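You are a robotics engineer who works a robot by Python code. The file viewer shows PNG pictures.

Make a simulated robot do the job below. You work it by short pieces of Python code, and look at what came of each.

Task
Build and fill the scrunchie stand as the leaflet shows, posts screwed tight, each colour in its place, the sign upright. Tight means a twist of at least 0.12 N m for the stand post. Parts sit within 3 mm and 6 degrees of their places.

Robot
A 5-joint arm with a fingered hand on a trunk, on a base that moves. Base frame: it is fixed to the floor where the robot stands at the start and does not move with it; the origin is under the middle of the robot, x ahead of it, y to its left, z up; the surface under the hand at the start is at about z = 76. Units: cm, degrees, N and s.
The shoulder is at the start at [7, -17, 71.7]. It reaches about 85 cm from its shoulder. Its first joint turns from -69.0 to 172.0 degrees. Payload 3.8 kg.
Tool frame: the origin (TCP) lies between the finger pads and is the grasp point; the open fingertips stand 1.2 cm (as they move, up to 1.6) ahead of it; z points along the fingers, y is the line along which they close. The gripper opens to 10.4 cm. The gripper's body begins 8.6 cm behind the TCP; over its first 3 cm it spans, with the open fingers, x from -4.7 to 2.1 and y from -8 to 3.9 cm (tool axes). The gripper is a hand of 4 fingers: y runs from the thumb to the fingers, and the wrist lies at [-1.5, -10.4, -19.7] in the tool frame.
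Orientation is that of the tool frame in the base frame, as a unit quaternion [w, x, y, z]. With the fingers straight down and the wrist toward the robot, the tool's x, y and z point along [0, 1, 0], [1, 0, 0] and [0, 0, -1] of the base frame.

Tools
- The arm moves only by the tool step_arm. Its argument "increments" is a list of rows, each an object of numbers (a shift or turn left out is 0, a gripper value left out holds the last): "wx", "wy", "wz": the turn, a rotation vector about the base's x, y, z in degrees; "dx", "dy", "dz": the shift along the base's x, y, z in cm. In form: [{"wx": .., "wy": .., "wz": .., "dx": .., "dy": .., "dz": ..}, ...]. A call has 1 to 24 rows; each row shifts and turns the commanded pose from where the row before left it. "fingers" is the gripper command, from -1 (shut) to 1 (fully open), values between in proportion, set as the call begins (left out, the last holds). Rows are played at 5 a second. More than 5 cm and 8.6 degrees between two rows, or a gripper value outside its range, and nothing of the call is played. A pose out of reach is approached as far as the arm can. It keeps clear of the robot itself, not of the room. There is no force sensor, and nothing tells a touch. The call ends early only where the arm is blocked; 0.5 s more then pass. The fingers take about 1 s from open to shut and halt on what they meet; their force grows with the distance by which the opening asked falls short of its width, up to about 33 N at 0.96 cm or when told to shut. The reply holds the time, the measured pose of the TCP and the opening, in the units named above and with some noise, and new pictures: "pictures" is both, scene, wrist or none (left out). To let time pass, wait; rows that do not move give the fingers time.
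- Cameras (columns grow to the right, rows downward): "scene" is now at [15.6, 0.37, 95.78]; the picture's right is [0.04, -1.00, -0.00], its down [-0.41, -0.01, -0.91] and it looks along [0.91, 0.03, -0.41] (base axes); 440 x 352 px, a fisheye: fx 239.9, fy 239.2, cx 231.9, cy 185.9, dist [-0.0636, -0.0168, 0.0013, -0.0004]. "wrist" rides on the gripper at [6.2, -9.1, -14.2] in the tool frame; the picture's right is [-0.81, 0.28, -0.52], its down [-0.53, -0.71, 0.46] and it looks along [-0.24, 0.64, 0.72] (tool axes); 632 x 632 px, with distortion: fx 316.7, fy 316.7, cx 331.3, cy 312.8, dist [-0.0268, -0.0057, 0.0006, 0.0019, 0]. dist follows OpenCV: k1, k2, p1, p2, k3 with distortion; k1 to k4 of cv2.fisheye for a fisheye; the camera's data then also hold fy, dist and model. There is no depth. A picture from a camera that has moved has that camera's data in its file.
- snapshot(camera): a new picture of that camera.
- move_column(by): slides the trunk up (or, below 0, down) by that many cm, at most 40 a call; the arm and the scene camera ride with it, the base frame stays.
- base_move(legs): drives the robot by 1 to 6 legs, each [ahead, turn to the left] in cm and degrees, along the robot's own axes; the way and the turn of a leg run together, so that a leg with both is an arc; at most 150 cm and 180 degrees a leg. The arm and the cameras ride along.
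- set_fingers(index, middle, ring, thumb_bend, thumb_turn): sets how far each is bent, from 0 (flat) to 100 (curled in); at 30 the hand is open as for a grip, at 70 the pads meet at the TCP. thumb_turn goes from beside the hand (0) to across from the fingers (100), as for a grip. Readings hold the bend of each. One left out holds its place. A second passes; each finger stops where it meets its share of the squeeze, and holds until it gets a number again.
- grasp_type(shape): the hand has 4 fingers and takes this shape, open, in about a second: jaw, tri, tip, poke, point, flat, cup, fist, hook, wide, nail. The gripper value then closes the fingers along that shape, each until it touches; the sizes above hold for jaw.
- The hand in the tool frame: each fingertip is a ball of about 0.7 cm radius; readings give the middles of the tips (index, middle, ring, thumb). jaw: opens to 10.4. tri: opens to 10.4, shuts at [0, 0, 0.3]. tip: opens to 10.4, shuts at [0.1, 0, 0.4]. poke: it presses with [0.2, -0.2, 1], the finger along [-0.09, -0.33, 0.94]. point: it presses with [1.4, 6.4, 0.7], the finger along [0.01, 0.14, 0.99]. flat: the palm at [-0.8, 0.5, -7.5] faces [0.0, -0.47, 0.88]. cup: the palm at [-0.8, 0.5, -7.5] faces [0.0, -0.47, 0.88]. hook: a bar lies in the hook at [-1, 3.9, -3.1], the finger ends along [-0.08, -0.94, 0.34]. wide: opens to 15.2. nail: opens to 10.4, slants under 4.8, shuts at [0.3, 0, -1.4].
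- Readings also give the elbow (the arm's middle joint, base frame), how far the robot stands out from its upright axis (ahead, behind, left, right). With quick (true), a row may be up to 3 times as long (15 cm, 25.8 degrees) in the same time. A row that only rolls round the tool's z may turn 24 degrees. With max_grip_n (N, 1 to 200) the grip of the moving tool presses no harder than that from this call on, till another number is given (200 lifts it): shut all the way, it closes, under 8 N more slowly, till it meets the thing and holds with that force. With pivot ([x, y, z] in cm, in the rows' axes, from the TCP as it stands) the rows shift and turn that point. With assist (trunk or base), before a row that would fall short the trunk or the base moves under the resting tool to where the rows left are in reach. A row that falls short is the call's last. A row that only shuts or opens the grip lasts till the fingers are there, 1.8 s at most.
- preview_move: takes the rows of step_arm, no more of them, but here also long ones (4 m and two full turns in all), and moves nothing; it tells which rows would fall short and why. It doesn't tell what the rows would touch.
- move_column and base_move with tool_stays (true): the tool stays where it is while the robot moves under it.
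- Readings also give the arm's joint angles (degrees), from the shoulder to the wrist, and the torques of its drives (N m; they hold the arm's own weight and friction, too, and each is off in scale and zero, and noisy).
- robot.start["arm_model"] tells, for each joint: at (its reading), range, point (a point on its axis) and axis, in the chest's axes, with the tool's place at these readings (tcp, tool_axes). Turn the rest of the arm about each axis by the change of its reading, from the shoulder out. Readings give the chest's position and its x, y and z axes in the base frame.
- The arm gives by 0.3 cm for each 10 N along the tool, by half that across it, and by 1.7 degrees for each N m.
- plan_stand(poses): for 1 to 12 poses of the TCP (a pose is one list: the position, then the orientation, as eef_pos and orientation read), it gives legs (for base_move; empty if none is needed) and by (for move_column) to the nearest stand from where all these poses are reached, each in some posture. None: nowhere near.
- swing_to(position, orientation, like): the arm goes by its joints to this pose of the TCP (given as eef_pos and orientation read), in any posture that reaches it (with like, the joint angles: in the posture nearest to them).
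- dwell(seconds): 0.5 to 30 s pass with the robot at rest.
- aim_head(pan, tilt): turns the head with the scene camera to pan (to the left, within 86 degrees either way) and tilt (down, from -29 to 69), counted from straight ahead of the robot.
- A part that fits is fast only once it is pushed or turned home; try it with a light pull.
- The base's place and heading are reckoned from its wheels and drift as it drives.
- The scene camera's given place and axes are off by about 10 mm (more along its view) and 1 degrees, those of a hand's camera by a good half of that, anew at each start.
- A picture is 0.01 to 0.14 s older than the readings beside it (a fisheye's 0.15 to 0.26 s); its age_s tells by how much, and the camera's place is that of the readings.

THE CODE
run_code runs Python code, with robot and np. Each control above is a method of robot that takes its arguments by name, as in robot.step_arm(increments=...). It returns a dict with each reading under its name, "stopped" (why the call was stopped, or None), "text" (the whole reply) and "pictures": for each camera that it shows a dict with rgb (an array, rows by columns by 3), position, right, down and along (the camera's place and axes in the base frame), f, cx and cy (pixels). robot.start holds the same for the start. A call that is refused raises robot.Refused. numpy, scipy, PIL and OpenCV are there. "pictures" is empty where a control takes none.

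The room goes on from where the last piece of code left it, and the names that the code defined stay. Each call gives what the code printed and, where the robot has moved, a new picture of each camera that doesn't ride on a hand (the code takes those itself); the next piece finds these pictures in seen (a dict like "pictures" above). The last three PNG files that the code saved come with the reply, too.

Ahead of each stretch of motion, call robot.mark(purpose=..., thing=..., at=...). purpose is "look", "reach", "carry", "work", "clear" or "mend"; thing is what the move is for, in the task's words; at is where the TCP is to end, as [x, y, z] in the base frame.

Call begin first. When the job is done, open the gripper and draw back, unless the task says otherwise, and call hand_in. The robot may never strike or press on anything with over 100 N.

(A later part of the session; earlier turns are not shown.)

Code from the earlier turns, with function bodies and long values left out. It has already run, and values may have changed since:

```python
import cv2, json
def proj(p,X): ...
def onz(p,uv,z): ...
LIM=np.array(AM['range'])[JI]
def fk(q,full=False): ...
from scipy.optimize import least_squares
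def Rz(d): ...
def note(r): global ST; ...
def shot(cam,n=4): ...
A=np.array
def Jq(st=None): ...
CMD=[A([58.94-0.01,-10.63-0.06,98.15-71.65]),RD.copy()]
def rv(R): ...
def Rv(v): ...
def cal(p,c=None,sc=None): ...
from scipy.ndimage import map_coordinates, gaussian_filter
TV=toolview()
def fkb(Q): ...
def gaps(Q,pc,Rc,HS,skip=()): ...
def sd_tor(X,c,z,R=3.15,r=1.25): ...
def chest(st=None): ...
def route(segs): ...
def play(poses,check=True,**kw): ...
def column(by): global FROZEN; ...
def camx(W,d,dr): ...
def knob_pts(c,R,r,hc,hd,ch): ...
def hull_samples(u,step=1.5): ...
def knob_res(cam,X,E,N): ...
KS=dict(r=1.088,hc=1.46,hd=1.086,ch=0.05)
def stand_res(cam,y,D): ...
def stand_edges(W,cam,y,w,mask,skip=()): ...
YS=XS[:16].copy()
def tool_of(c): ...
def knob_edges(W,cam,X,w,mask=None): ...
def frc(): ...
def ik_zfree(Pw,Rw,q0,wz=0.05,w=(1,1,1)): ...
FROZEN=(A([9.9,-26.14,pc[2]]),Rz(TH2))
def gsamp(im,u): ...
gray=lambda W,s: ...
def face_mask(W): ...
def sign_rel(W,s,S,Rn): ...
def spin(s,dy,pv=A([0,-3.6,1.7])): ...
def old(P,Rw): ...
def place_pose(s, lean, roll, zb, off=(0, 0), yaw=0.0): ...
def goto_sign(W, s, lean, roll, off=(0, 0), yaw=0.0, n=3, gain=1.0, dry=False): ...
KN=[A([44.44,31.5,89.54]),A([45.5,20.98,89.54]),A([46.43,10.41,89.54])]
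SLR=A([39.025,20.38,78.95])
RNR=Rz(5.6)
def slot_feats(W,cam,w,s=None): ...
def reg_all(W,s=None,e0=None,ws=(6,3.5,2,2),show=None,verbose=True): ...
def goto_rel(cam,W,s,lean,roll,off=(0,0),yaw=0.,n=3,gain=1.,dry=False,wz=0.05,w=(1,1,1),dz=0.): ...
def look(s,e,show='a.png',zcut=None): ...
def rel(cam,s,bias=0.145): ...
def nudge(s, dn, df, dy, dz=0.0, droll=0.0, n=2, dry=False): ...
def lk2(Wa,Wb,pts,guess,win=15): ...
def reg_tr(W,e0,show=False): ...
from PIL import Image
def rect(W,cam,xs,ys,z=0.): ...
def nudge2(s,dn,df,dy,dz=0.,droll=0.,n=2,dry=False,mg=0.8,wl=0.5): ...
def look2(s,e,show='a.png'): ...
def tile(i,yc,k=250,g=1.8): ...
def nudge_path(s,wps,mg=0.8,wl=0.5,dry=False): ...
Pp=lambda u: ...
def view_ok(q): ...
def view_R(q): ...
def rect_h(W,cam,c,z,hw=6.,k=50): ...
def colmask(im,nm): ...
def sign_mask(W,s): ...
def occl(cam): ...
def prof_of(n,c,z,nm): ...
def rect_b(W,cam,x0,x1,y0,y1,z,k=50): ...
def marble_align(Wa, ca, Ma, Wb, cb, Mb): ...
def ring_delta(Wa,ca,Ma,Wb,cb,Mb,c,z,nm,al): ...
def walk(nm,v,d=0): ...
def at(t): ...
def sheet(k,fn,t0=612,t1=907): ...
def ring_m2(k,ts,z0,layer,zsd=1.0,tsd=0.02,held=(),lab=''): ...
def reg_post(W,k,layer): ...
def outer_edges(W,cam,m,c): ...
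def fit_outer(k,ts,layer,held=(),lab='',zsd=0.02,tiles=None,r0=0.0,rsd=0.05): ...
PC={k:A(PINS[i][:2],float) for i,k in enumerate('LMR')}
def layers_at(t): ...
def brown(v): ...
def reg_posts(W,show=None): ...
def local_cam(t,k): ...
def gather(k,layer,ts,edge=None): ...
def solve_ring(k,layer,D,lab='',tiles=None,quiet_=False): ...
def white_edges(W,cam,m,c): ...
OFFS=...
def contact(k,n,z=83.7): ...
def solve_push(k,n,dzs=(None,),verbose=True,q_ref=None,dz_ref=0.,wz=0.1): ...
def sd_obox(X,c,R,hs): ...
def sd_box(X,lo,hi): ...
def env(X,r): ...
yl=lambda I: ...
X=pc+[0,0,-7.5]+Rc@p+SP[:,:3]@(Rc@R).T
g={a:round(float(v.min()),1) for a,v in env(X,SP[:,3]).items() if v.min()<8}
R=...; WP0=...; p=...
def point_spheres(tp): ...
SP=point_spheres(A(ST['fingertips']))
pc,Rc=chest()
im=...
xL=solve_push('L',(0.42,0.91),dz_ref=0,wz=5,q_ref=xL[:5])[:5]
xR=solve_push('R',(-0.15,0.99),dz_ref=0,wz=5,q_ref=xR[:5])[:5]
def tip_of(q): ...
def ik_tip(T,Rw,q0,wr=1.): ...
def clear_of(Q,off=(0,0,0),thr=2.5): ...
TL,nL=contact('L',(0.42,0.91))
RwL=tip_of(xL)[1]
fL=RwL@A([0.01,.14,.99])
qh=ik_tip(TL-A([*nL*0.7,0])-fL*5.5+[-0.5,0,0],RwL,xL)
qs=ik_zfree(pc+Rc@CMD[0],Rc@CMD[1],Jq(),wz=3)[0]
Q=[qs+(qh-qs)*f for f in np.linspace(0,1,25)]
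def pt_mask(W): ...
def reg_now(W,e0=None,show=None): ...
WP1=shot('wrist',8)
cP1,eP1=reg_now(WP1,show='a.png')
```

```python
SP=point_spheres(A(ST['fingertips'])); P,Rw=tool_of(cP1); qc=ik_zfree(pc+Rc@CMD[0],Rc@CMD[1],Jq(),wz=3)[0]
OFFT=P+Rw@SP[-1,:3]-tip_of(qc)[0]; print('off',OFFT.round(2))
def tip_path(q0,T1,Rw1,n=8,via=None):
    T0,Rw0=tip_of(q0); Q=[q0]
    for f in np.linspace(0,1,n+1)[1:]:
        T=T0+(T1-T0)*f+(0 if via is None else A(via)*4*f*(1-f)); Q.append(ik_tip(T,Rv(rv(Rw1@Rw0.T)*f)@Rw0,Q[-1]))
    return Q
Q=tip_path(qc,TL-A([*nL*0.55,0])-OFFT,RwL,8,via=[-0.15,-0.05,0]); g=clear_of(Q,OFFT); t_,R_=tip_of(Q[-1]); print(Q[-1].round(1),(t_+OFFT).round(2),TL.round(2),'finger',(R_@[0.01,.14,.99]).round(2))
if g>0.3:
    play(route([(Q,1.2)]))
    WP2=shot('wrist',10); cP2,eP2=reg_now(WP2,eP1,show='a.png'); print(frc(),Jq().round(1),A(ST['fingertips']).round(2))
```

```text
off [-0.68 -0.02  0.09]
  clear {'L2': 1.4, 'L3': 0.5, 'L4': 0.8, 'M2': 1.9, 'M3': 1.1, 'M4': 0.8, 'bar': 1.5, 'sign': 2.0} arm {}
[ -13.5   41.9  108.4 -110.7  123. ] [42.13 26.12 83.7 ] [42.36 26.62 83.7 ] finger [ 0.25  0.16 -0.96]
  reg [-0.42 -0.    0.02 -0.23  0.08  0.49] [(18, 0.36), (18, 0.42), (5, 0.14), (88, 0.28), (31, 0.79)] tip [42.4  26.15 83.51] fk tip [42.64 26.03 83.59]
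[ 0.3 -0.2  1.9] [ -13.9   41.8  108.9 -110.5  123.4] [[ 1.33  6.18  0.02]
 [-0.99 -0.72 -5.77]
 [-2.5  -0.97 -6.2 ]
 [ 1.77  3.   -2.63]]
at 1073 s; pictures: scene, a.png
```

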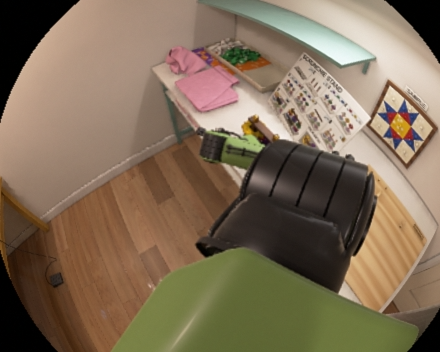

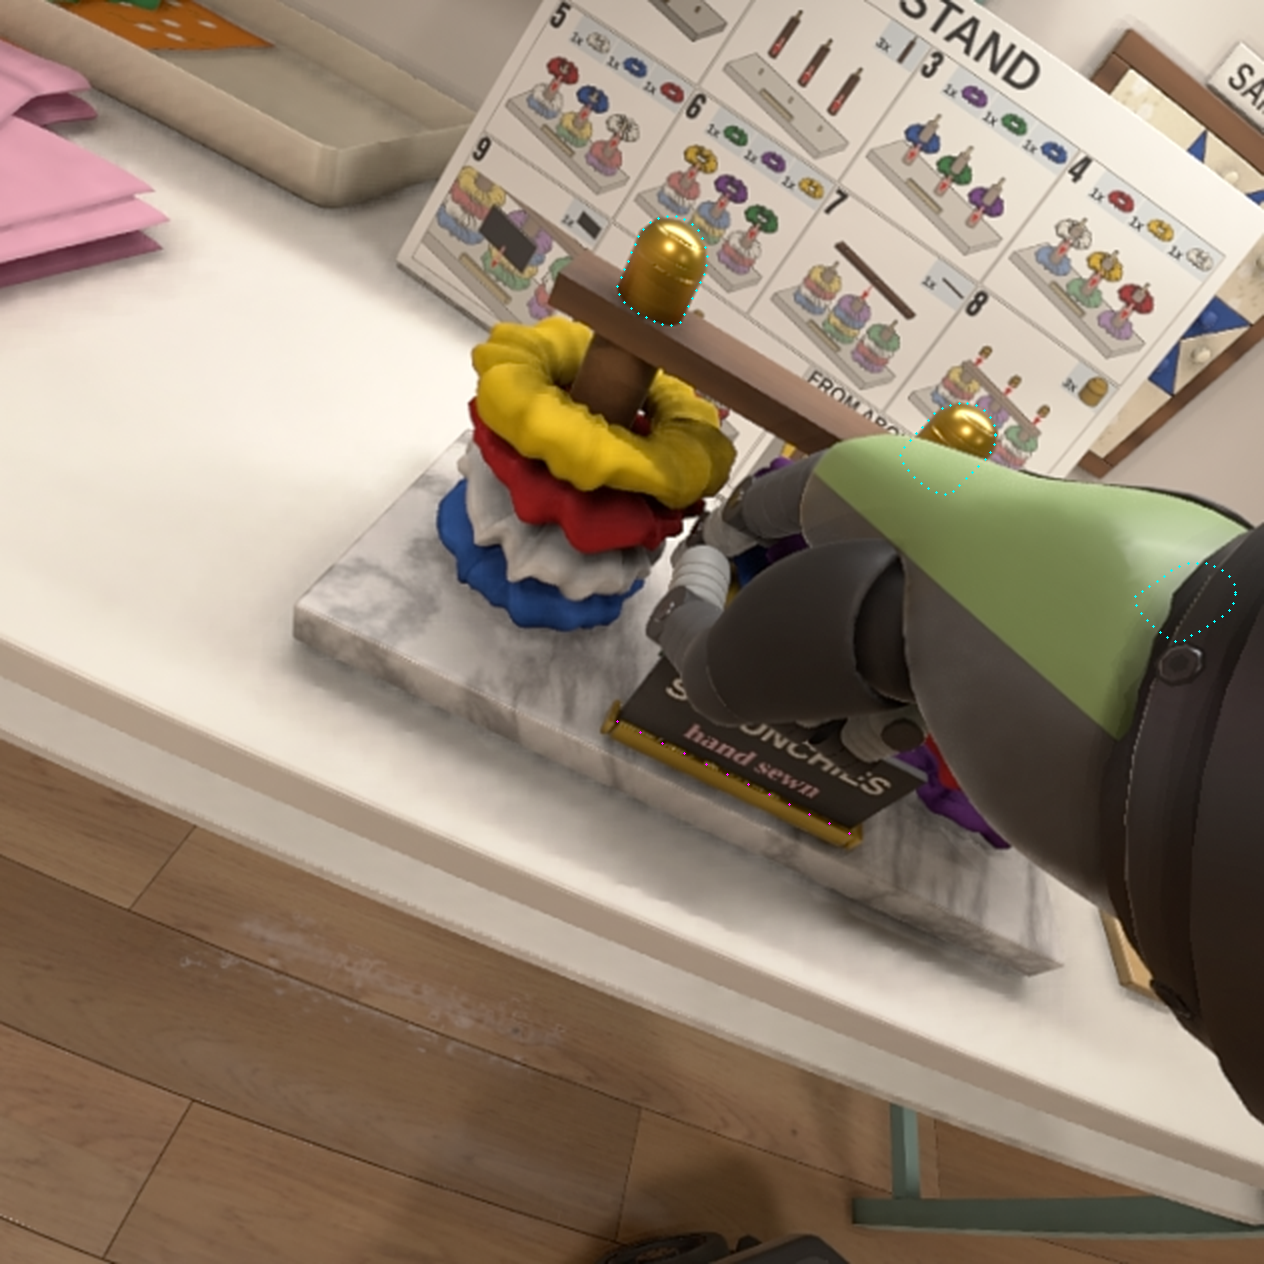

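```python
def rays(cam,U):
    K=A([[TV['f'],0,TV['cx']],[0,TV['f'],TV['cy']],[0,0,1.]]) if False else None
    P0=onz(cam,U,cam['position'][2]-10.); v=P0-cam['position']; return v/np.linalg.norm(v,axis=1,keepdims=True)
def scene_sd(X):
    o={'marble':sd_obox(X,A([*(PC['M']+RNR[:2,:2]@A([-1.1,0])),77.1]),RNR,A([6.55,16.55,1.0])),'bar':sd_obox(X,A([*PC['M'],89.03]),RNR,A([1.4,13.1,0.51])),'sign':sd_obox(X,SLR+[0.05,0,1.55],RNR,A([0.6,5.5,2.6]))}
    o['post']=np.min([np.maximum(np.linalg.norm(X[:,:2]-PC[k],axis=1)-1.18,X[:,2]-88.5) for k in 'LMR'],0)
    for k in 'LMR':
        for j in range(4): o[k+str(j+1)]=sd_tor(X,PC[k]+OFFS[k][j],79.25+2.3*j,3.12,1.25)
    return o
def cast(W,cam,mask):
    g=np.stack(np.meshgrid(np.arange(4,628),np.arange(90,628)),-1).reshape(-1,2); g=g[mask[g[:,1],g[:,0]]==0]; v=rays(cam,g.astype(float)); ok=np.isfinite(v).all(1)&(v[:,2]<0); g,v=g[ok],v[ok]; t=np.full(len(g),10.); act=np.ones(len(g),bool)
    for it in range(45):
        d=np.min(list(scene_sd(cam['position']+v[act]*t[act,None]).values()),0); t[act]+=d; a=np.nonzero(act)[0]; act[a[(d<0.01)|(t[a]>50)]]=False
    X=cam['position']+v*t[:,None]; o=scene_sd(X); D=A(list(o.values())); hit=D.min(0)<0.06; return g[hit],X[hit],A(list(o.keys()))[D.argmin(0)][hit]
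COLN={'L':['blue','white','red','yellow'],'M':['green','yellow','blue','purple'],'R':['purple','red','white','green']}
def colour_is(I,nm):
    r,g,b=I[...,0]+2,I[...,1]+2,I[...,2]+2
    return {'blue':b>1.35*r,'red':(r>2.3*g)&(r>2.3*b),'yellow':(r>2.6*b)&(g>1.9*b),'green':(g>1.35*r)&(g>1.2*b),'purple':(b>1.4*g)&(r>1.3*g),'white':(r<1.35*b)&(r>0.98*b)&(g>0.85*r)}[nm]
class Base:
    def __init__(s,W,cam,mask=None):
        s.W,s.cam=W,cam; s.mask=pt_mask(W) if mask is None else mask; g,X,lab=cast(W,cam,s.mask); L=np.full((632,632),'',object); L[g[:,1],g[:,0]]=lab; I=gaussian_filter(W['rgbf'],(0.7,0.7,0)); s.I=I; s.sets={}
        anyc=np.any([colour_is(I,c) for c in ('blue','red','yellow','green','purple')],0); ringish=np.isin(L,[k+str(j) for k in 'LMR' for j in (1,2,3,4)])|anyc
        far=cv2.dilate((ringish|(L=='sign')).astype(np.uint8),np.ones((13,13),np.uint8))==0; sel=np.isin(lab,['marble','bar'])&far[g[:,1],g[:,0]]; s.sets['fix']=(g[sel],X[sel],lab[sel]=='bar')
        for k in 'LMR':
            for j in range(4):
                nm=k+str(j+1); cm=colour_is(I,COLN[k][j])&(cv2.dilate((L==nm).astype(np.uint8),np.ones((9,9),np.uint8))>0)
                if COLN[k][j]=='white': cm&=(L==nm)
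                cm=cv2.dilate(cm.astype(np.uint8),np.ones((3,3),np.uint8))>0 if COLN[k][j]!='white' else cm; sel=cm[g[:,1],g[:,0]]&(lab==nm)
                if sel.sum()>150: s.sets[nm]=(g[sel],X[sel])
    def delta(s,W,which,guess=None,mask=None):
        c0=dict(cal(W)); ca=cal(s.W); c0['position']=c0['position']+s.cam['position']-ca['position']; Rr=A([s.cam[k] for k in('right','down','along')]).T@A([ca[k] for k in('right','down','along')])
        for k in('right','down','along'): c0[k]=Rr@c0[k]
        mb=pt_mask(W) if mask is None else mask; y=np.zeros(6)
        def cm(y):
            c=dict(c0); R=Rv(np.radians(y[3:])); c['position']=c0['position']+y[:3]
            for k in('right','down','along'): c[k]=R@c0[k]
            return c
        def vis(X,c): u=proj(c,X); ui=np.clip(u.round().astype(int),0,631); return (mb[ui[:,1],ui[:,0]]==0)&(u>6).all(1)&(u<625).all(1)
        g,X,isb=s.sets['fix']; o=vis(X,c0); g,X,isb=g[o][::2],X[o][::2],isb[o][::2]; B=np.c_[np.ones(len(X)),isb,g/300.,(g/300.)**2]
        for sg in (3,1.5,0.8):
            fa,fb=[np.log(gaussian_filter(V['rgbf'].mean(2),sg)+8) for V in (s.W,W)]; va=fa[g[:,1],g[:,0]]
            def rs(y): d=gsamp(fb,proj(cm(y),X))-va; return np.r_[(d-B@np.linalg.lstsq(B,d,rcond=None)[0])/0.02/4,y/A([.3,.3,.2,.3,.3,.3])]
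            so=least_squares(rs,y,loss='soft_l1',f_scale=0.25,x_scale=[.1,.1,.1,.2,.2,.2],jac='3-point'); y=so.x
        cam=cm(y); P,Rw=tool_of(cam); tip=P+Rw@SP[-1,:3]; out={}
        for nm in which:
            if nm not in s.sets: continue
            g,X=s.sets[nm]; o=vis(X,cam); g,X=g[o],X[o]; c=A([*PC[nm[0]],0]); x=np.zeros(3) if guess is None else np.r_[guess,0.]
            if len(g)<100: continue
            for sg in (2,0.8):
                fa,fb=[np.log(gaussian_filter(V['rgbf'],(sg,sg,0))+15) for V in (s.W,W)]; va=fa[g[:,1],g[:,0]]
                def rs(x): u=proj(cam,c+(X-c)@Rz(x[2]).T+[x[0],x[1],0]); d=np.stack([gsamp(fb[...,ch],u) for ch in range(3)],1)-va; return np.r_[(d-d.mean()).ravel()/0.04/5,x[2]/3]
                so=least_squares(rs,x,loss='soft_l1',f_scale=0.2,x_scale=[.1,.1,1],jac='3-point'); x=so.x
            out[nm]=x
        print('  cam',y.round(2),'tip',tip.round(2),{k:v.round(2).tolist() for k,v in out.items()}); return cam,out
BL=Base(WP2,cP2); print({k:len(v[0]) for k,v in BL.sets.items()})
_=BL.delta(WP1,['L1','L2','L3','L4'])
im=np.clip(WP2['rgbf'],0,255).astype(np.uint8).copy()
for i,(k,v) in enumerate(BL.sets.items()): im[v[0][::3,1],v[0][::3,0]]=[(0,255,255),(255,0,255),(0,255,0),(255,128,0),(0,0,255)][i%5]
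Image.fromarray(im).resize((1264,1264),Image.NEAREST).save('a.png')
```

```text
{'fix': 19204, 'L1': 2011, 'L2': 2228, 'L3': 2641, 'L4': 6650}
  cam [-0.16 -0.22  0.03  0.12 -0.36 -0.02] tip [39.65 25.1  89.05] {'L1': [-0.02, -0.06, -2.05], 'L2': [0.03, 0.02, 0.35], 'L3': [-0.01, -0.11, -0.02], 'L4': [0.09, -0.01, 0.78]}
at 1073 s; pictures: a.png
```

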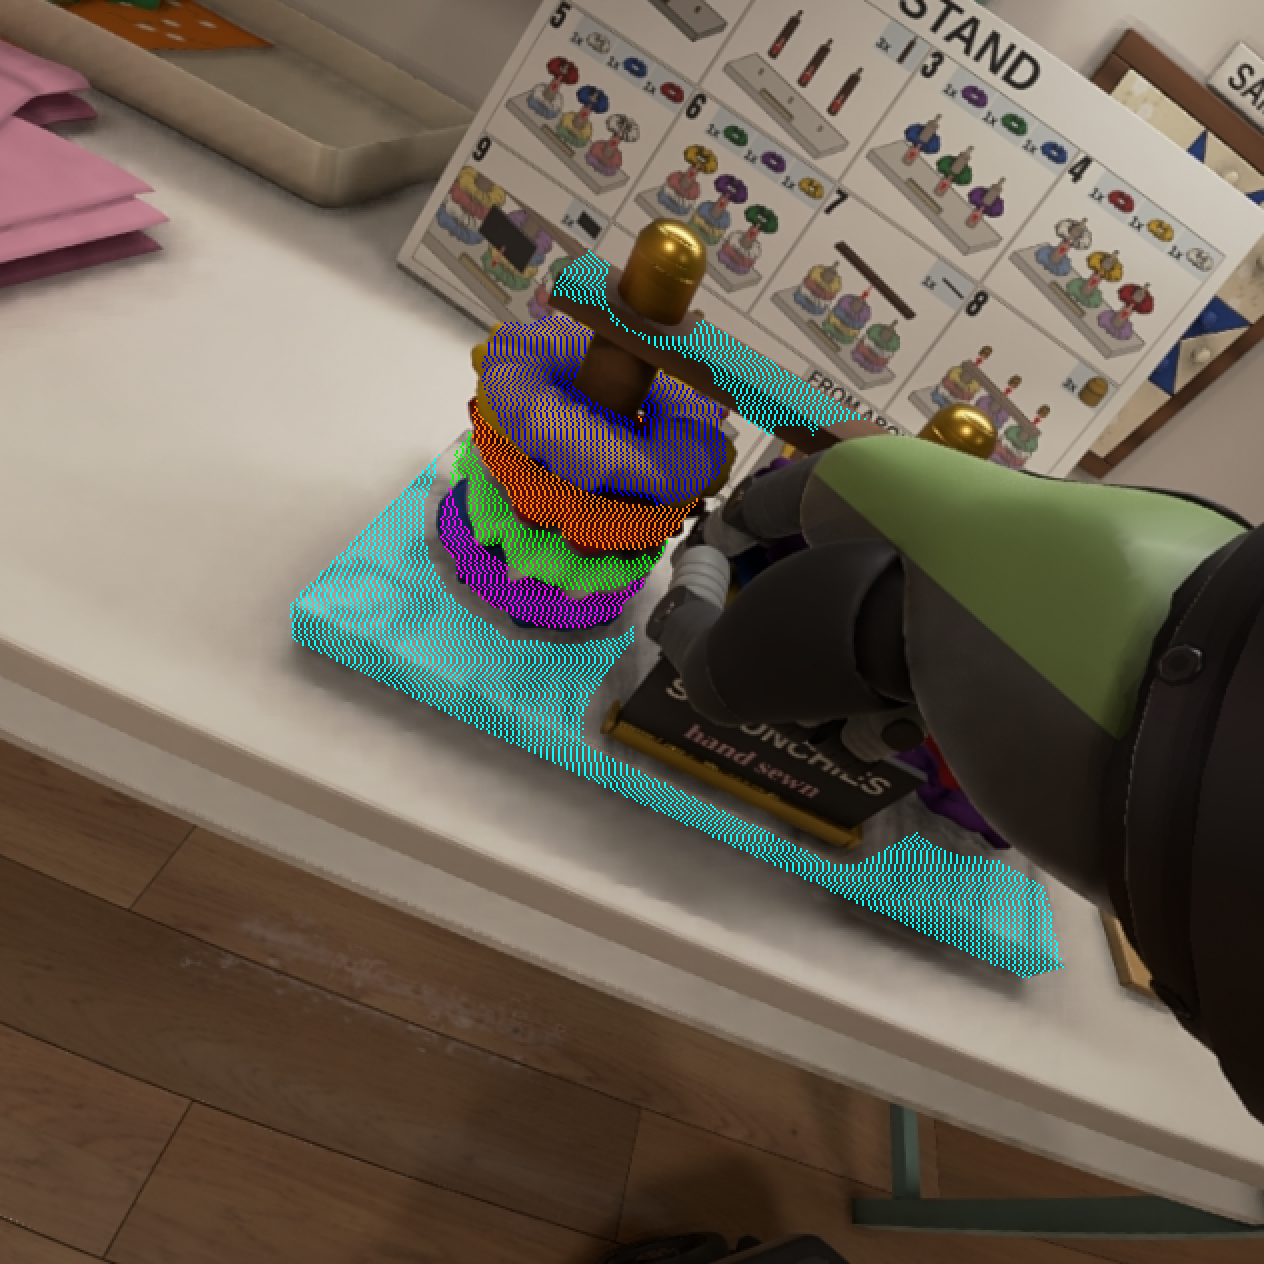

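```python
def tip_move(d,n=3,dry=False):
    q0=ik_zfree(pc+Rc@CMD[0],Rc@CMD[1],Jq(),wz=3)[0]; T0,Rw0=tip_of(q0); p0,R0_=fk(q0); poses=[(CMD[0].copy(),CMD[1].copy())]; q=q0
    for f in np.linspace(0,1,n+1)[1:]:
        q=ik_tip(T0+A(d,float)*f,Rw0,q); p,R=fk(q); poses.append((CMD[0]+p-p0,R@R0_.T@CMD[1]))
    print('  q',q.round(1),'tip',(tip_of(q)[0]-T0).round(2),'rot',np.degrees(rv(tip_of(q)[1]@Rw0.T)).round(1))
    if not dry: play(poses)
nP=A([0.36,0.93,0])
tip_move(nP*0.5+[0,0,0.25],3)
WP3=shot('wrist',10); print(frc()); cP3,dL=BL.delta(WP3,['L1','L2','L3','L4'])
```

```text
q [ -12.9   42.1  107.8 -110.7  122.6] tip [0.18 0.47 0.25] rot [ 0.1 -0.3 -0. ]
[0.9 1.3 1.3]
  cam [-0.02  0.02  0.05 -0.01 -0.07 -0.11] tip [42.55 26.58 83.85] {'L1': [-0.01, -0.02, -0.1], 'L2': [-0.0, 0.03, 0.31], 'L3': [-0.01, 0.0, 0.02], 'L4': [0.02, 0.03, -0.04]}
at 1074 s; pictures: scene
```

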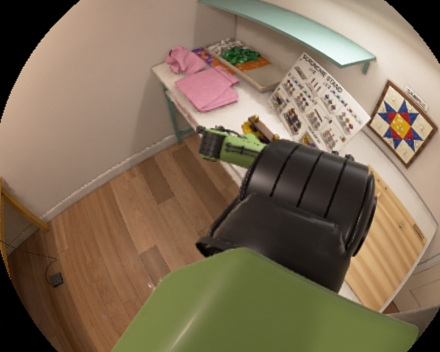

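```python
tip_move(nP*0.3,2)
WP4=shot('wrist',10); print(frc()); cP4,dL=BL.delta(WP4,['L1','L2','L3','L4'],guess=(0.05,0.1))
```

```text
q [ -12.5   42.2  107.2 -110.4  122.3] tip [ 0.11  0.28 -0.  ] rot [ 0.  -0.1 -0. ]
[-0.2 -0.4  1.5]
  cam [ 0.06 -0.17 -0.04  0.   -0.12 -0.05] tip [42.61 26.91 83.84] {'L1': [0.07, 0.29, -0.91], 'L2': [0.08, 0.33, -0.51], 'L3': [0.07, 0.31, -0.69], 'L4': [0.09, 0.28, -1.13]}
at 1074 s; pictures: scene
```

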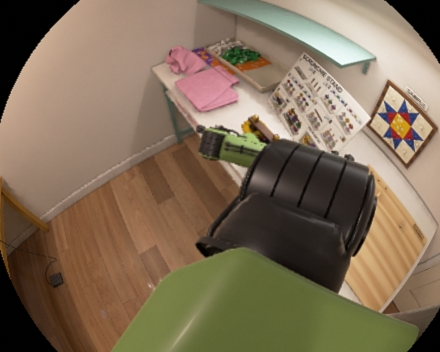

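```python
OFFS['L']=[(a+0.08,b+0.30) for a,b in OFFS['L']]; print(A(OFFS['L']).round(2))
qc=ik_zfree(pc+Rc@CMD[0],Rc@CMD[1],Jq(),wz=3)[0]; P,Rw=tool_of(cP4); OFFT=P+Rw@SP[-1,:3]-tip_of(qc)[0]; print('off',OFFT.round(2))
def solve_push2(k,n,q_ref):
    T,n=contact(k,n,83.85); out=[]
    def res(q):
        p,R=fk(q); P=pc+Rc@p; Rw=Rc@R; X=P+SP[:,:3]@Rw.T; o=env(X,SP[:,3]); g=[]
        for nm,v in o.items():
            need=np.full(len(v),1.1)
            if nm[0]==k and nm[1].isdigit(): need[-8:]=[0.1,0.25,0.45,0.6,0.8,1.,1.,-9]
            g.append(np.maximum(need-v,0).max())
        return np.r_[(X[-1]-T)*20,A(g)*15,(q-q_ref)*A([1,1,1,.7,.4])*0.04,np.maximum(q-LIM[:,1]+5,0),np.maximum(LIM[:,0]+5-q,0)]
    so=least_squares(res,q_ref,x_scale=[1,1,1,1,2]); t_,R_=tip_of(so.x); print(k,so.cost.round(2),so.x.round(1),(t_-T).round(2),'finger',(R_@[0.01,.14,.99]).round(2)); clear_of([so.x]); return so.x
xR=solve_push2('R',(-0.1,0.99),A([-54.,46.4,133.7,-107.7,158.2])); TR,nR=contact('R',(-0.1,0.99),83.85); RwR=tip_of(xR)[1]; fR=RwR@A([0.01,.14,.99])
OFR=A([-0.3,0,0.1]); T0,Rw0=tip_of(qc)
from scipy.interpolate import PchipInterpolator
wp=[(T0,0),(T0-nP*0.55+[-0.1,0,0.4],0),(T0-nP*0.7-fL*2.8+[-0.3,0,0],0),(A([39.6,24.2,89.8])-OFFT,0.05),(A([38.8,18.5,91.0])-OFR,0.35),(A([39.8,10.,91.2])-OFR,0.7),(A([42.8,4.3,90.6])-OFR,0.95),(TR-A([*nR*0.9,0])-fR*4.5-OFR,1)]
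Qw=[qc]
for T,f in wp[1:]: Qw.append(ik_tip(T,Rv(rv(RwR@Rw0.T)*f)@Rw0,Qw[-1])); print(Qw[-1].round(1),(tip_of(Qw[-1])[0]-T).round(2))
s_=np.r_[0,np.cumsum(np.linalg.norm(np.diff(A([w[0] for w in wp]),axis=0),axis=1))]; ss=np.unique(np.r_[np.linspace(0,s_[2],8),np.linspace(s_[2],s_[-1],40)]); Q=list(PchipInterpolator(s_,A(Qw))(ss))
clear_of(Q[2:8],OFFT); clear_of(Q[8:],OFR); print(A([tip_of(q)[0] for q in Q[::5]]).round(1)); ps=route([(Q[:8],1.0),(Q[7:],3.5)]); print(len(ps))
```

```text
[[ 0.03  0.09]
 [ 0.02  0.12]
 [ 0.11 -0.07]
 [-0.14 -0.01]]
off [-0.49  0.03 -0.02]
R 0.77 [ -56.1   47.9  134.9 -106.8  152. ] [-0.01 -0.03  0.  ] finger [ 0.24  0.13 -0.96]
  clear {'R2': 1.3, 'R3': -0.0, 'R4': 0.4, 'bar': 2.3} arm {}
[ -13.1   42.2  108.8 -111.6  122.7] [-0.  0. -0.]
[ -16.4   44.4  116.  -113.   125.1] [ 0.  0. -0.]
[ -24.    48.8  128.3 -113.1  131.4] [ 0.  0. -0.]
[ -36.8   52.6  140.8 -113.1  141.6] [ 0.  0. -0.]
[ -48.8   51.9  149.9 -114.9  169.1] [ 0.09  0.09 -0.15]
[ -59.1   52.4  151.  -115.1  170.1] [ 0.11  0.08 -0.18]
[ -59.9   51.1  143.6 -113.4  161.2] [ 0.02  0.01 -0.03]
  clear {'L2': 1.9, 'L3': 0.7, 'L4': 0.9, 'M2': 2.4, 'M3': 1.2, 'M4': 1.0, 'bar': 1.3} arm {}
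  clear {'L4': 1.7, 'M4': 1.3, 'R4': 2.2, 'bar': 1.7} arm {}
[[43.1 26.9 83.9]
 [42.2 25.9 85.6]
 [40.8 25.2 88.6]
 [39.6 22.6 90.5]
 [39.1 18.8 90.9]
 [39.1 14.9 91. ]
 [39.7 11.3 91.1]
 [41.4  7.6 90.6]
 [43.2  4.5 90.3]
 [45.6  3.8 88.6]]
19
at 1074 s; pictures: none, as the robot has not moved
```

```python
qRh=ik_tip(TR-A([*nR*0.9,0])-fR*3.5-OFR,RwR,xR); print(qRh.round(1))
qa,qb=Qw[2],qRh; kn=np.linspace(0,1,6); ff=np.linspace(0,1,31)
from scipy.interpolate import CubicSpline
def mk(x): return CubicSpline(kn,np.vstack([qa,x.reshape(4,5),qb]),bc_type='natural')(ff)
def res(x):
    Qm=mk(x); p,R,_=fkb(Qm); off=OFFT[None]*(1-ff[:,None])+OFR[None]*ff[:,None]; X=((p[:,None]+np.einsum('nij,kj->nki',R,SP[:,:3]))@Rc.T+pc+off[:,None]); o=env(X.reshape(-1,3),np.tile(SP[:,3],len(X))); d=np.min([v.reshape(len(ff),-1).min(1) for v in o.values()],0)
    need=np.minimum(2.2,0.9+9*np.minimum(ff,1-ff)); tip=X[:,-1]
    return np.r_[np.maximum(need-d,0)*10,(np.maximum(Qm-LIM[:,1]+2,0)+np.maximum(LIM[:,0]+2-Qm,0)).ravel()*3,(np.diff(Qm,2,axis=0)*A([1,1,1,.7,.4])).ravel()*1.5,np.diff(tip,axis=0).ravel()*1.0,np.diff(tip,2,axis=0).ravel()*3]
x0=A([qa+(qb-qa)*f+A([0,6,4,0,0])*4*f*(1-f) for f in kn[1:-1]]).ravel(); so=least_squares(res,x0,max_nfev=60); Qm=mk(so.x); print(so.cost.round(1),Qm.min(0).round(1),Qm.max(0).round(1))
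Q1=list(PchipInterpolator(s_[:3],A(Qw[:3]))(np.linspace(0,s_[2],8))); clear_of(Q1[2:],OFFT); clear_of(Qm[3:15],OFFT); clear_of(Qm[15:],OFR); print(A([tip_of(q)[0] for q in Qm[::3]]).round(1)); ps=route([(Q1,1.0),(list(Qm),3.5)]); print(len(ps))
```

```text
[ -60.2   51.   141.9 -111.6  156.3]
285.5 [ -60.2   44.4  116.  -113.4  125.1] [ -16.4   55.5  144.3 -111.4  156.3]
  clear {'L2': 1.9, 'L3': 0.7, 'L4': 0.9, 'M2': 2.4, 'M3': 1.2, 'M4': 1.0, 'bar': 1.3, 'sign': 2.5} arm {}
  clear {'L4': 2.1, 'M4': 1.9, 'bar': 2.0} arm {}
  clear {'M4': 2.1, 'R3': 2.3, 'R4': 0.4, 'kR': 1.5, 'bar': 0.3} arm {}
[[41.9 25.8 86.5]
 [41.3 25.7 87.9]
 [40.6 24.9 89. ]
 [40.2 23.1 90. ]
 [40.3 21.  90.3]
 [41.  19.1 89.9]
 [41.8 17.4 89.7]
 [41.8 15.3 90.1]
 [42.3 12.5 90.1]
 [44.   8.6 88.8]
 [46.6  3.7 87.1]]
17
at 1074 s; pictures: none, as the robot has not moved
```

```python
pc0=pc.copy()
Q1=[qc]+[ik_tip(T0+d,Rw0,qc) for d in (-nP*0.25,-nP*0.5+[-0.2,0,0.1],-nP*0.65+[-0.55,0,0.2],-nP*0.7+[-0.9,0,0.3])]; clear_of(Q1[2:],OFFT)
for dz in (1.5,3,4.5,6,7.5): clear_of(Q1[-1:],OFFT+[0,0,dz])
pc=pc0+[0,0,7.5]
try:
    xR=solve_push2('R',(-0.1,0.99),A([-52.,40.7,121.9,-91.7,152.])); RwR=tip_of(xR)[1]; fR=RwR@A([0.01,.14,.99])
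    qRh=ik_tip(TR-A([*nR*0.9,0])-fR*3.5-OFR,RwR,xR); print(qRh.round(1)); qa,qb=Q1[-1],qRh
    x0=A([qa+(qb-qa)*f+A([0,6,10,-5,0])*4*f*(1-f) for f in kn[1:-1]]).ravel(); so=least_squares(res,x0,max_nfev=80); Qm=mk(so.x); print(so.cost.round(1),Qm.min(0).round(1),Qm.max(0).round(1))
    clear_of(Qm[:15],OFFT); clear_of(Qm[15:],OFR); print(A([tip_of(q)[0] for q in Qm[::3]]).round(1))
finally: pc=pc0
```

```text
clear {'L2': 1.6, 'L3': 0.5, 'L4': 0.8, 'M2': 2.2, 'M3': 1.3, 'M4': 1.1, 'bar': 1.3, 'sign': 1.8} arm {}
  clear {'L3': 1.5, 'L4': 1.0, 'M3': 2.0, 'M4': 1.4, 'bar': 1.7} arm {}
  clear {'L3': 2.5, 'L4': 1.1, 'M4': 1.6, 'bar': 1.5} arm {}
  clear {'L4': 1.9, 'M4': 2.3, 'bar': 1.3} arm {}
  clear {'bar': 1.3} arm {}
  clear {'bar': 2.1} arm {}
R 1.31 [-56.8  44.1 123.8 -86.8 148.2] [-0.01 -0.05  0.01] finger [ 0.09  0.12 -0.99]
  clear {'R2': 1.3, 'R3': -0.0, 'R4': 0.4, 'bar': 2.3} arm {}
[-63.4  49.6 130.9 -89.6 155.5]
12.3 [ -63.4   41.3  109.5 -112.4  122.2] [-12.4  49.6 136.4 -89.6 155.5]
  clear {'kM': 2.2, 'bar': 2.1} arm {}
  clear {'R4': 1.7, 'bar': 2.2} arm {}
[[41.9 26.2 91.7]
 [41.7 23.5 91.4]
 [41.5 20.8 91.2]
 [41.4 18.  91.1]
 [41.6 15.2 90.9]
 [41.7 12.5 90.7]
 [42.1  9.9 90.4]
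 [42.6  7.4 90. ]
 [43.6  5.5 89.4]
 [45.2  4.4 88.4]
 [47.1  3.8 87.2]]
at 1074 s; pictures: none, as the robot has not moved
```

```python
robot.mark(purpose='clear',thing='left stack of scrunchies',at=[float(v) for v in (pc+[0,0,7.5]+Rc@fk(Q1[-1])[0]).round(1)])
play(route([(Q1,0.7)]))
WP5=shot('wrist',8); cP5,dL=BL.delta(WP5,['L1','L2','L3','L4'],guess=(0.08,0.3))
column(7.5); pc,Rc=chest()
robot.mark(purpose='mend',thing='right stack of scrunchies, to the middle of its post',at=[float(v) for v in (pc+Rc@fk(xR)[0]).round(1)])
play(route([(list(Qm[:28]),3.5)]))
WP6=shot('wrist',8); cP6,eP6=reg_now(WP6,show='a.png'); print(frc(),Jq().round(1),A(ST['fingertips']).round(2))
```

```text
cam [ 0.05 -0.06 -0.08  0.   -0.   -0.11] tip [41.57 26.31 84.06] {'L1': [0.08, 0.3, -1.05], 'L2': [0.09, 0.34, -0.41], 'L3': [0.08, 0.31, -0.75], 'L4': [0.09, 0.27, -1.23]}
  reg [-0.05 -0.18 -0.03  0.06  0.26  0.38] [(47, 0.13), (36, 0.22), (9, 0.19), (58, 0.33), (84, 0.33), (69, 0.42)] tip [45.1   4.39 88.4 ] fk tip [45.09  4.43 88.48]
[-0.7  0.1  0.9] [-60.5  48.  134.5 -94.6 153.8] [[ 1.33  6.18  0.02]
 [-0.99 -0.72 -5.77]
 [-2.5  -0.97 -6.2 ]
 [ 1.77  3.   -2.63]]
at 1079 s; pictures: scene, a.png
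```

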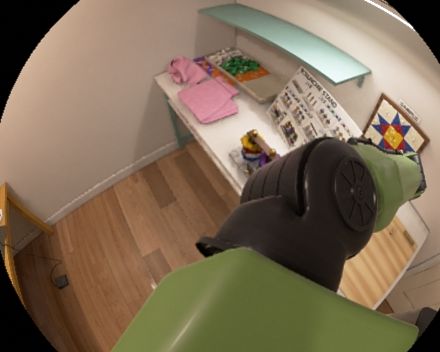

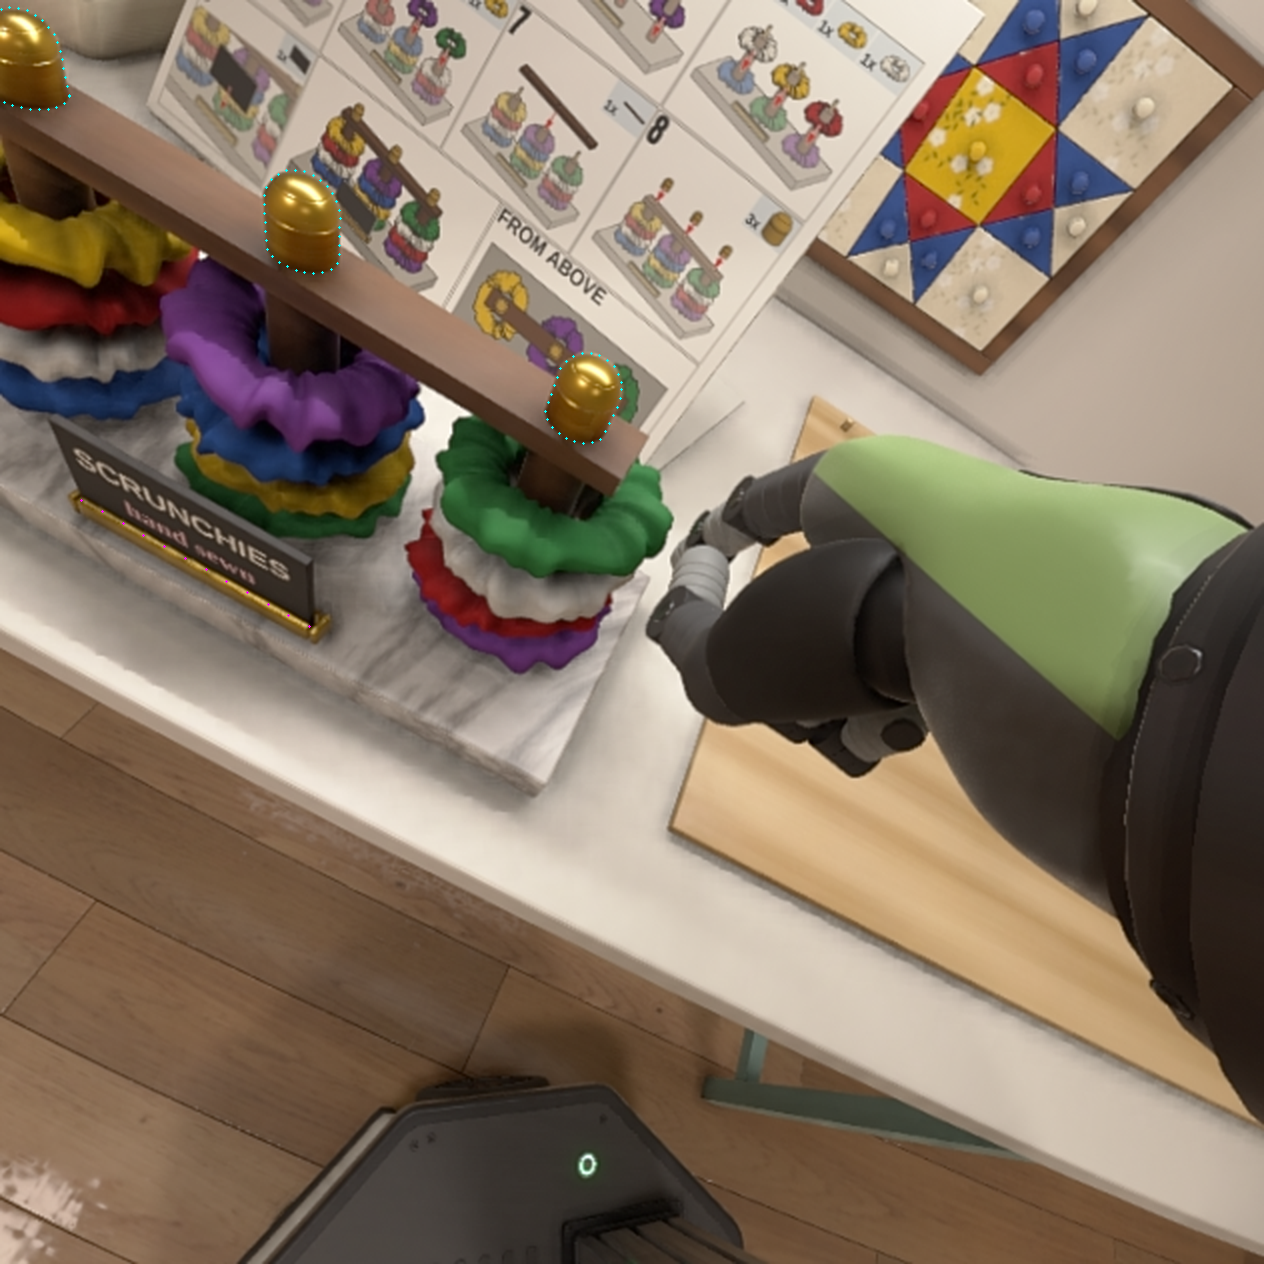

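```python
qc=ik_zfree(pc+Rc@CMD[0],Rc@CMD[1],Jq(),wz=3)[0]; P,Rw=tool_of(cP6); OFFT=P+Rw@SP[-1,:3]-tip_of(qc)[0]; print('off',OFFT.round(2))
Q=tip_path(qc,TR-A([*nR*0.4,0])-OFFT,RwR,8,via=[0.3,-0.5,0]); g=clear_of(Q,OFFT); t_,R_=tip_of(Q[-1]); print(Q[-1].round(1),(t_+OFFT).round(2),TR.round(2),'finger',(R_@[0.01,.14,.99]).round(2))
if g>0.25:
    play(route([(Q,1.2)]))
    WP7=shot('wrist',10); cP7,eP7=reg_now(WP7,eP6,show='a.png'); print(frc(),Jq().round(1))
    P,Rw=tool_of(cP7); tip=P+Rw@SP[-1,:3]; v=PC['R']+OFFS['R'][2]-tip[:2]; print('to white',np.linalg.norm(v).round(2),(v/np.linalg.norm(v)).round(2))
    BR=Base(WP7,cP7); print({k:len(v[0]) for k,v in BR.sets.items()}); _=BR.delta(WP6,['R1','R2','R3','R4','M1','M4'])
```

```text
off [-0.07 -0.05  0.  ]
  clear {'R2': 1.6, 'R3': 0.3, 'R4': 0.7} arm {}
[-57.4  44.2 123.9 -86.5 148.6] [47.07  4.7  83.85] [47.03  5.1  83.85] finger [ 0.09  0.12 -0.99]
  reg [-0.08 -0.23 -0.02 -0.04  0.08  0.43] [(37, 0.06), (23, 0.16), (9, 0.24), (87, 0.34), (92, 0.31)] tip [47.05  4.68 83.64] fk tip [47.    4.68 83.76]
[-0.3  0.8  3. ] [-57.6  44.2 124.  -85.9 149.1]
to white 5.43 [-0.1  1. ]
{'fix': 18034, 'L1': 1181, 'L2': 730, 'L3': 528, 'M1': 1389, 'M2': 2844, 'M3': 3924, 'M4': 8145, 'R1': 1492, 'R2': 1971, 'R3': 3020, 'R4': 7665}
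  cam [-0.2   0.22 -0.   -0.23 -0.27 -0.32] tip [44.99  4.39 88.54] {'R1': [0.0, 0.01, 0.18], 'R2': [-0.05, -0.01, -0.36], 'R3': [-0.0, 0.06, 0.82], 'R4': [0.05, 0.05, 0.17], 'M1': [0.04, -0.02, 0.01], 'M4': [0.04, 0.18, 0.22]}
at 1081 s; pictures: scene, a.png
```

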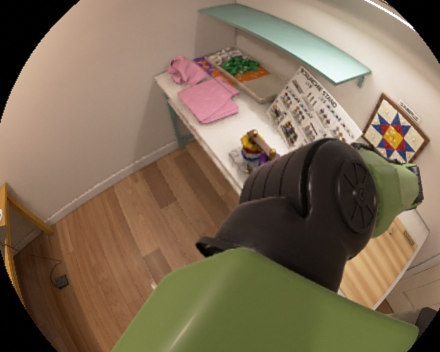

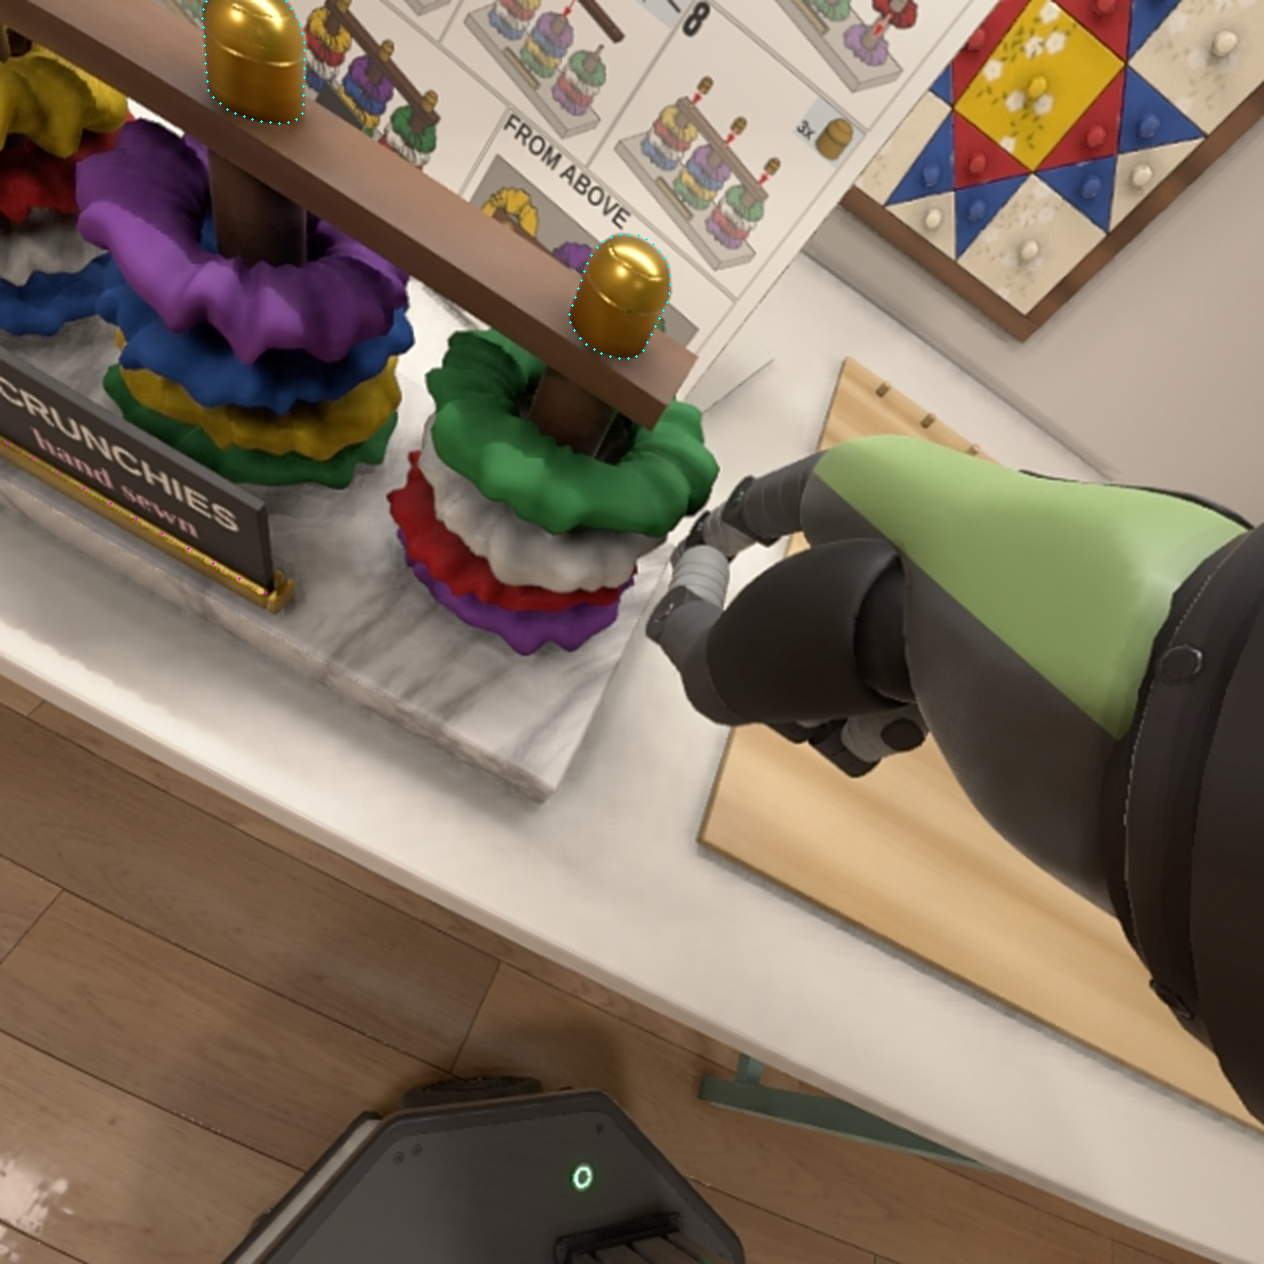

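```python
nQ=A([-0.12,0.99,0])
tip_move(nQ*0.47+[0,0,0.1],3)
WP8=shot('wrist',10); print(frc()); cP8,dR=BR.delta(WP8,['R1','R2','R3','R4','M1','M4'])
P,Rw=tool_of(cP8); tip=P+Rw@SP[-1,:3]; print('to white',np.linalg.norm(PC['R']+OFFS['R'][2]-tip[:2]).round(2))
```

```text
q [-56.7  44.3 123.8 -86.9 148.4] tip [-0.06  0.47  0.1 ] rot [ 0.3 -0.2  0.1]
[-0.5  0.4  2.5]
  cam [-0.03  0.1  -0.19 -0.02 -0.17 -0.03] tip [47.    5.11 83.91] {'R1': [0.0, 0.01, -0.08], 'R2': [-0.0, 0.02, 0.02], 'R3': [-0.0, 0.01, -0.35], 'R4': [-0.01, 0.04, 0.19], 'M1': [0.01, 0.01, -0.08], 'M4': [-0.02, 0.05, 0.23]}
to white 5.0
at 1082 s; pictures: scene
```

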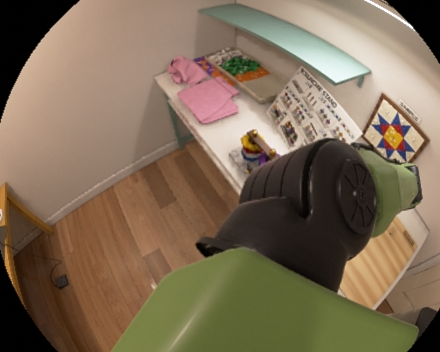

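```python
tip_move(nQ*0.17,2)
WP9=shot('wrist',10); print(frc()); cP9,dR=BR.delta(WP9,['R1','R2','R3','R4','M1','M4'])
P,Rw=tool_of(cP9); tip=P+Rw@SP[-1,:3]; print('to white',np.linalg.norm(PC['R']+OFFS['R'][2]-tip[:2]).round(2))
```

```text
q [-56.5  44.3 123.7 -87.  148.2] tip [-0.02  0.17 -0.  ] rot [ 0.1 -0.1  0. ]
[-0.5  0.6  2.1]
  cam [-0.07  0.06 -0.04  0.1  -0.1  -0.15] tip [46.94  5.29 83.86] {'R1': [-0.03, 0.15, -0.32], 'R2': [-0.03, 0.16, -0.32], 'R3': [-0.04, 0.14, -0.92], 'R4': [-0.05, 0.18, -0.18], 'M1': [0.02, -0.02, -0.37], 'M4': [-0.01, 0.03, 0.12]}
to white 4.81
at 1082 s; pictures: scene
```

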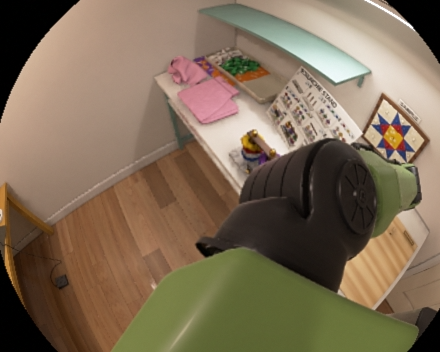

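```python
OFFS['R']=[(a-0.04,b+0.15) for a,b in OFFS['R']]; print(A(OFFS['R']).round(2))
qc=ik_zfree(pc+Rc@CMD[0],Rc@CMD[1],Jq(),wz=3)[0]; P,Rw=tool_of(cP9); OFFT=P+Rw@SP[-1,:3]-tip_of(qc)[0]; T0,Rw0=tip_of(qc); Q=[qc]
for d in (-nQ*0.35,-nQ*0.8+[-0.1,0,0.2],-nQ*1.3+[-0.4,0,0.9],-nQ*1.7+[-1.0,0,2.0],-nQ*2.0+[-1.9,0,3.3],-nQ*2.2+[-3.0,0,4.6]): Q.append(ik_tip(T0+d,Rw0,Q[-1],wr=0.5))
g=clear_of(Q[2:],OFFT); print(A(Q).min(0).round(1),A(Q).max(0).round(1),ST['trunk travel left (down, up)']); g2=min(clear_of(Q[-1:],OFFT+[0,0,dz]) for dz in (2,5,8))
if g>0.4 and g2>1:
    robot.mark(purpose='clear',thing='hand away from the finished stand',at=[float(v) for v in (pc+[0,0,11]+Rc@fk(Q[-1])[0]).round(1)])
    play(route([(Q,1.5)]))
    WP10=shot('wrist',8); _=BR.delta(WP10,['R1','R2','R3','R4','M1','M4'],guess=(-0.02,0.08))
    column(11.0); pc,Rc=chest()
    note(robot.grasp_type(shape='jaw')); print(ST['finger_gap'],ST['shape'],ST['bend'],A(ST['eef_pos']).round(1))
    WE1=shot('wrist',10); Image.fromarray(np.clip(WE1['rgbf'],0,255).astype(np.uint8)).resize((1264,1264),Image.LANCZOS).save('a.png')
    SE1=shot('scene',6); Image.fromarray(np.clip(SE1['rgbf'],0,255).astype(np.uint8)).resize((1320,1056),Image.LANCZOS).save('b.png')
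```

```text
[[-0.01 -0.04]
 [-0.04  0.17]
 [ 0.01 -0.19]
 [ 0.13  0.08]]
  clear {'R2': 2.0, 'R3': 0.7, 'R4': 1.0} arm {}
[-60.5  44.3 123.7 -96.5 148.2] [-56.5  46.  136.  -86.8 151.5] [-80.7, 13.3]
  clear {} arm {}
  clear {} arm {}
  clear {} arm {}
  cam [-0.2   0.31  0.13 -0.49 -0.13 -0.5 ] tip [44.06  3.23 88.63] {'R1': [-0.04, 0.16, -0.14], 'R2': [-0.08, 0.19, -0.47], 'R3': [-0.04, 0.24, 0.75], 'R4': [0.01, 0.19, -0.4], 'M1': [0.04, -0.05, -0.32], 'M4': [0.03, 0.13, 0.14]}
9.73 jaw [30.0, 33.0, 37.0, 33.0, 96.0] [38.3  1.3 99.6]
at 1087 s; pictures: scene, a.png, b.png
```

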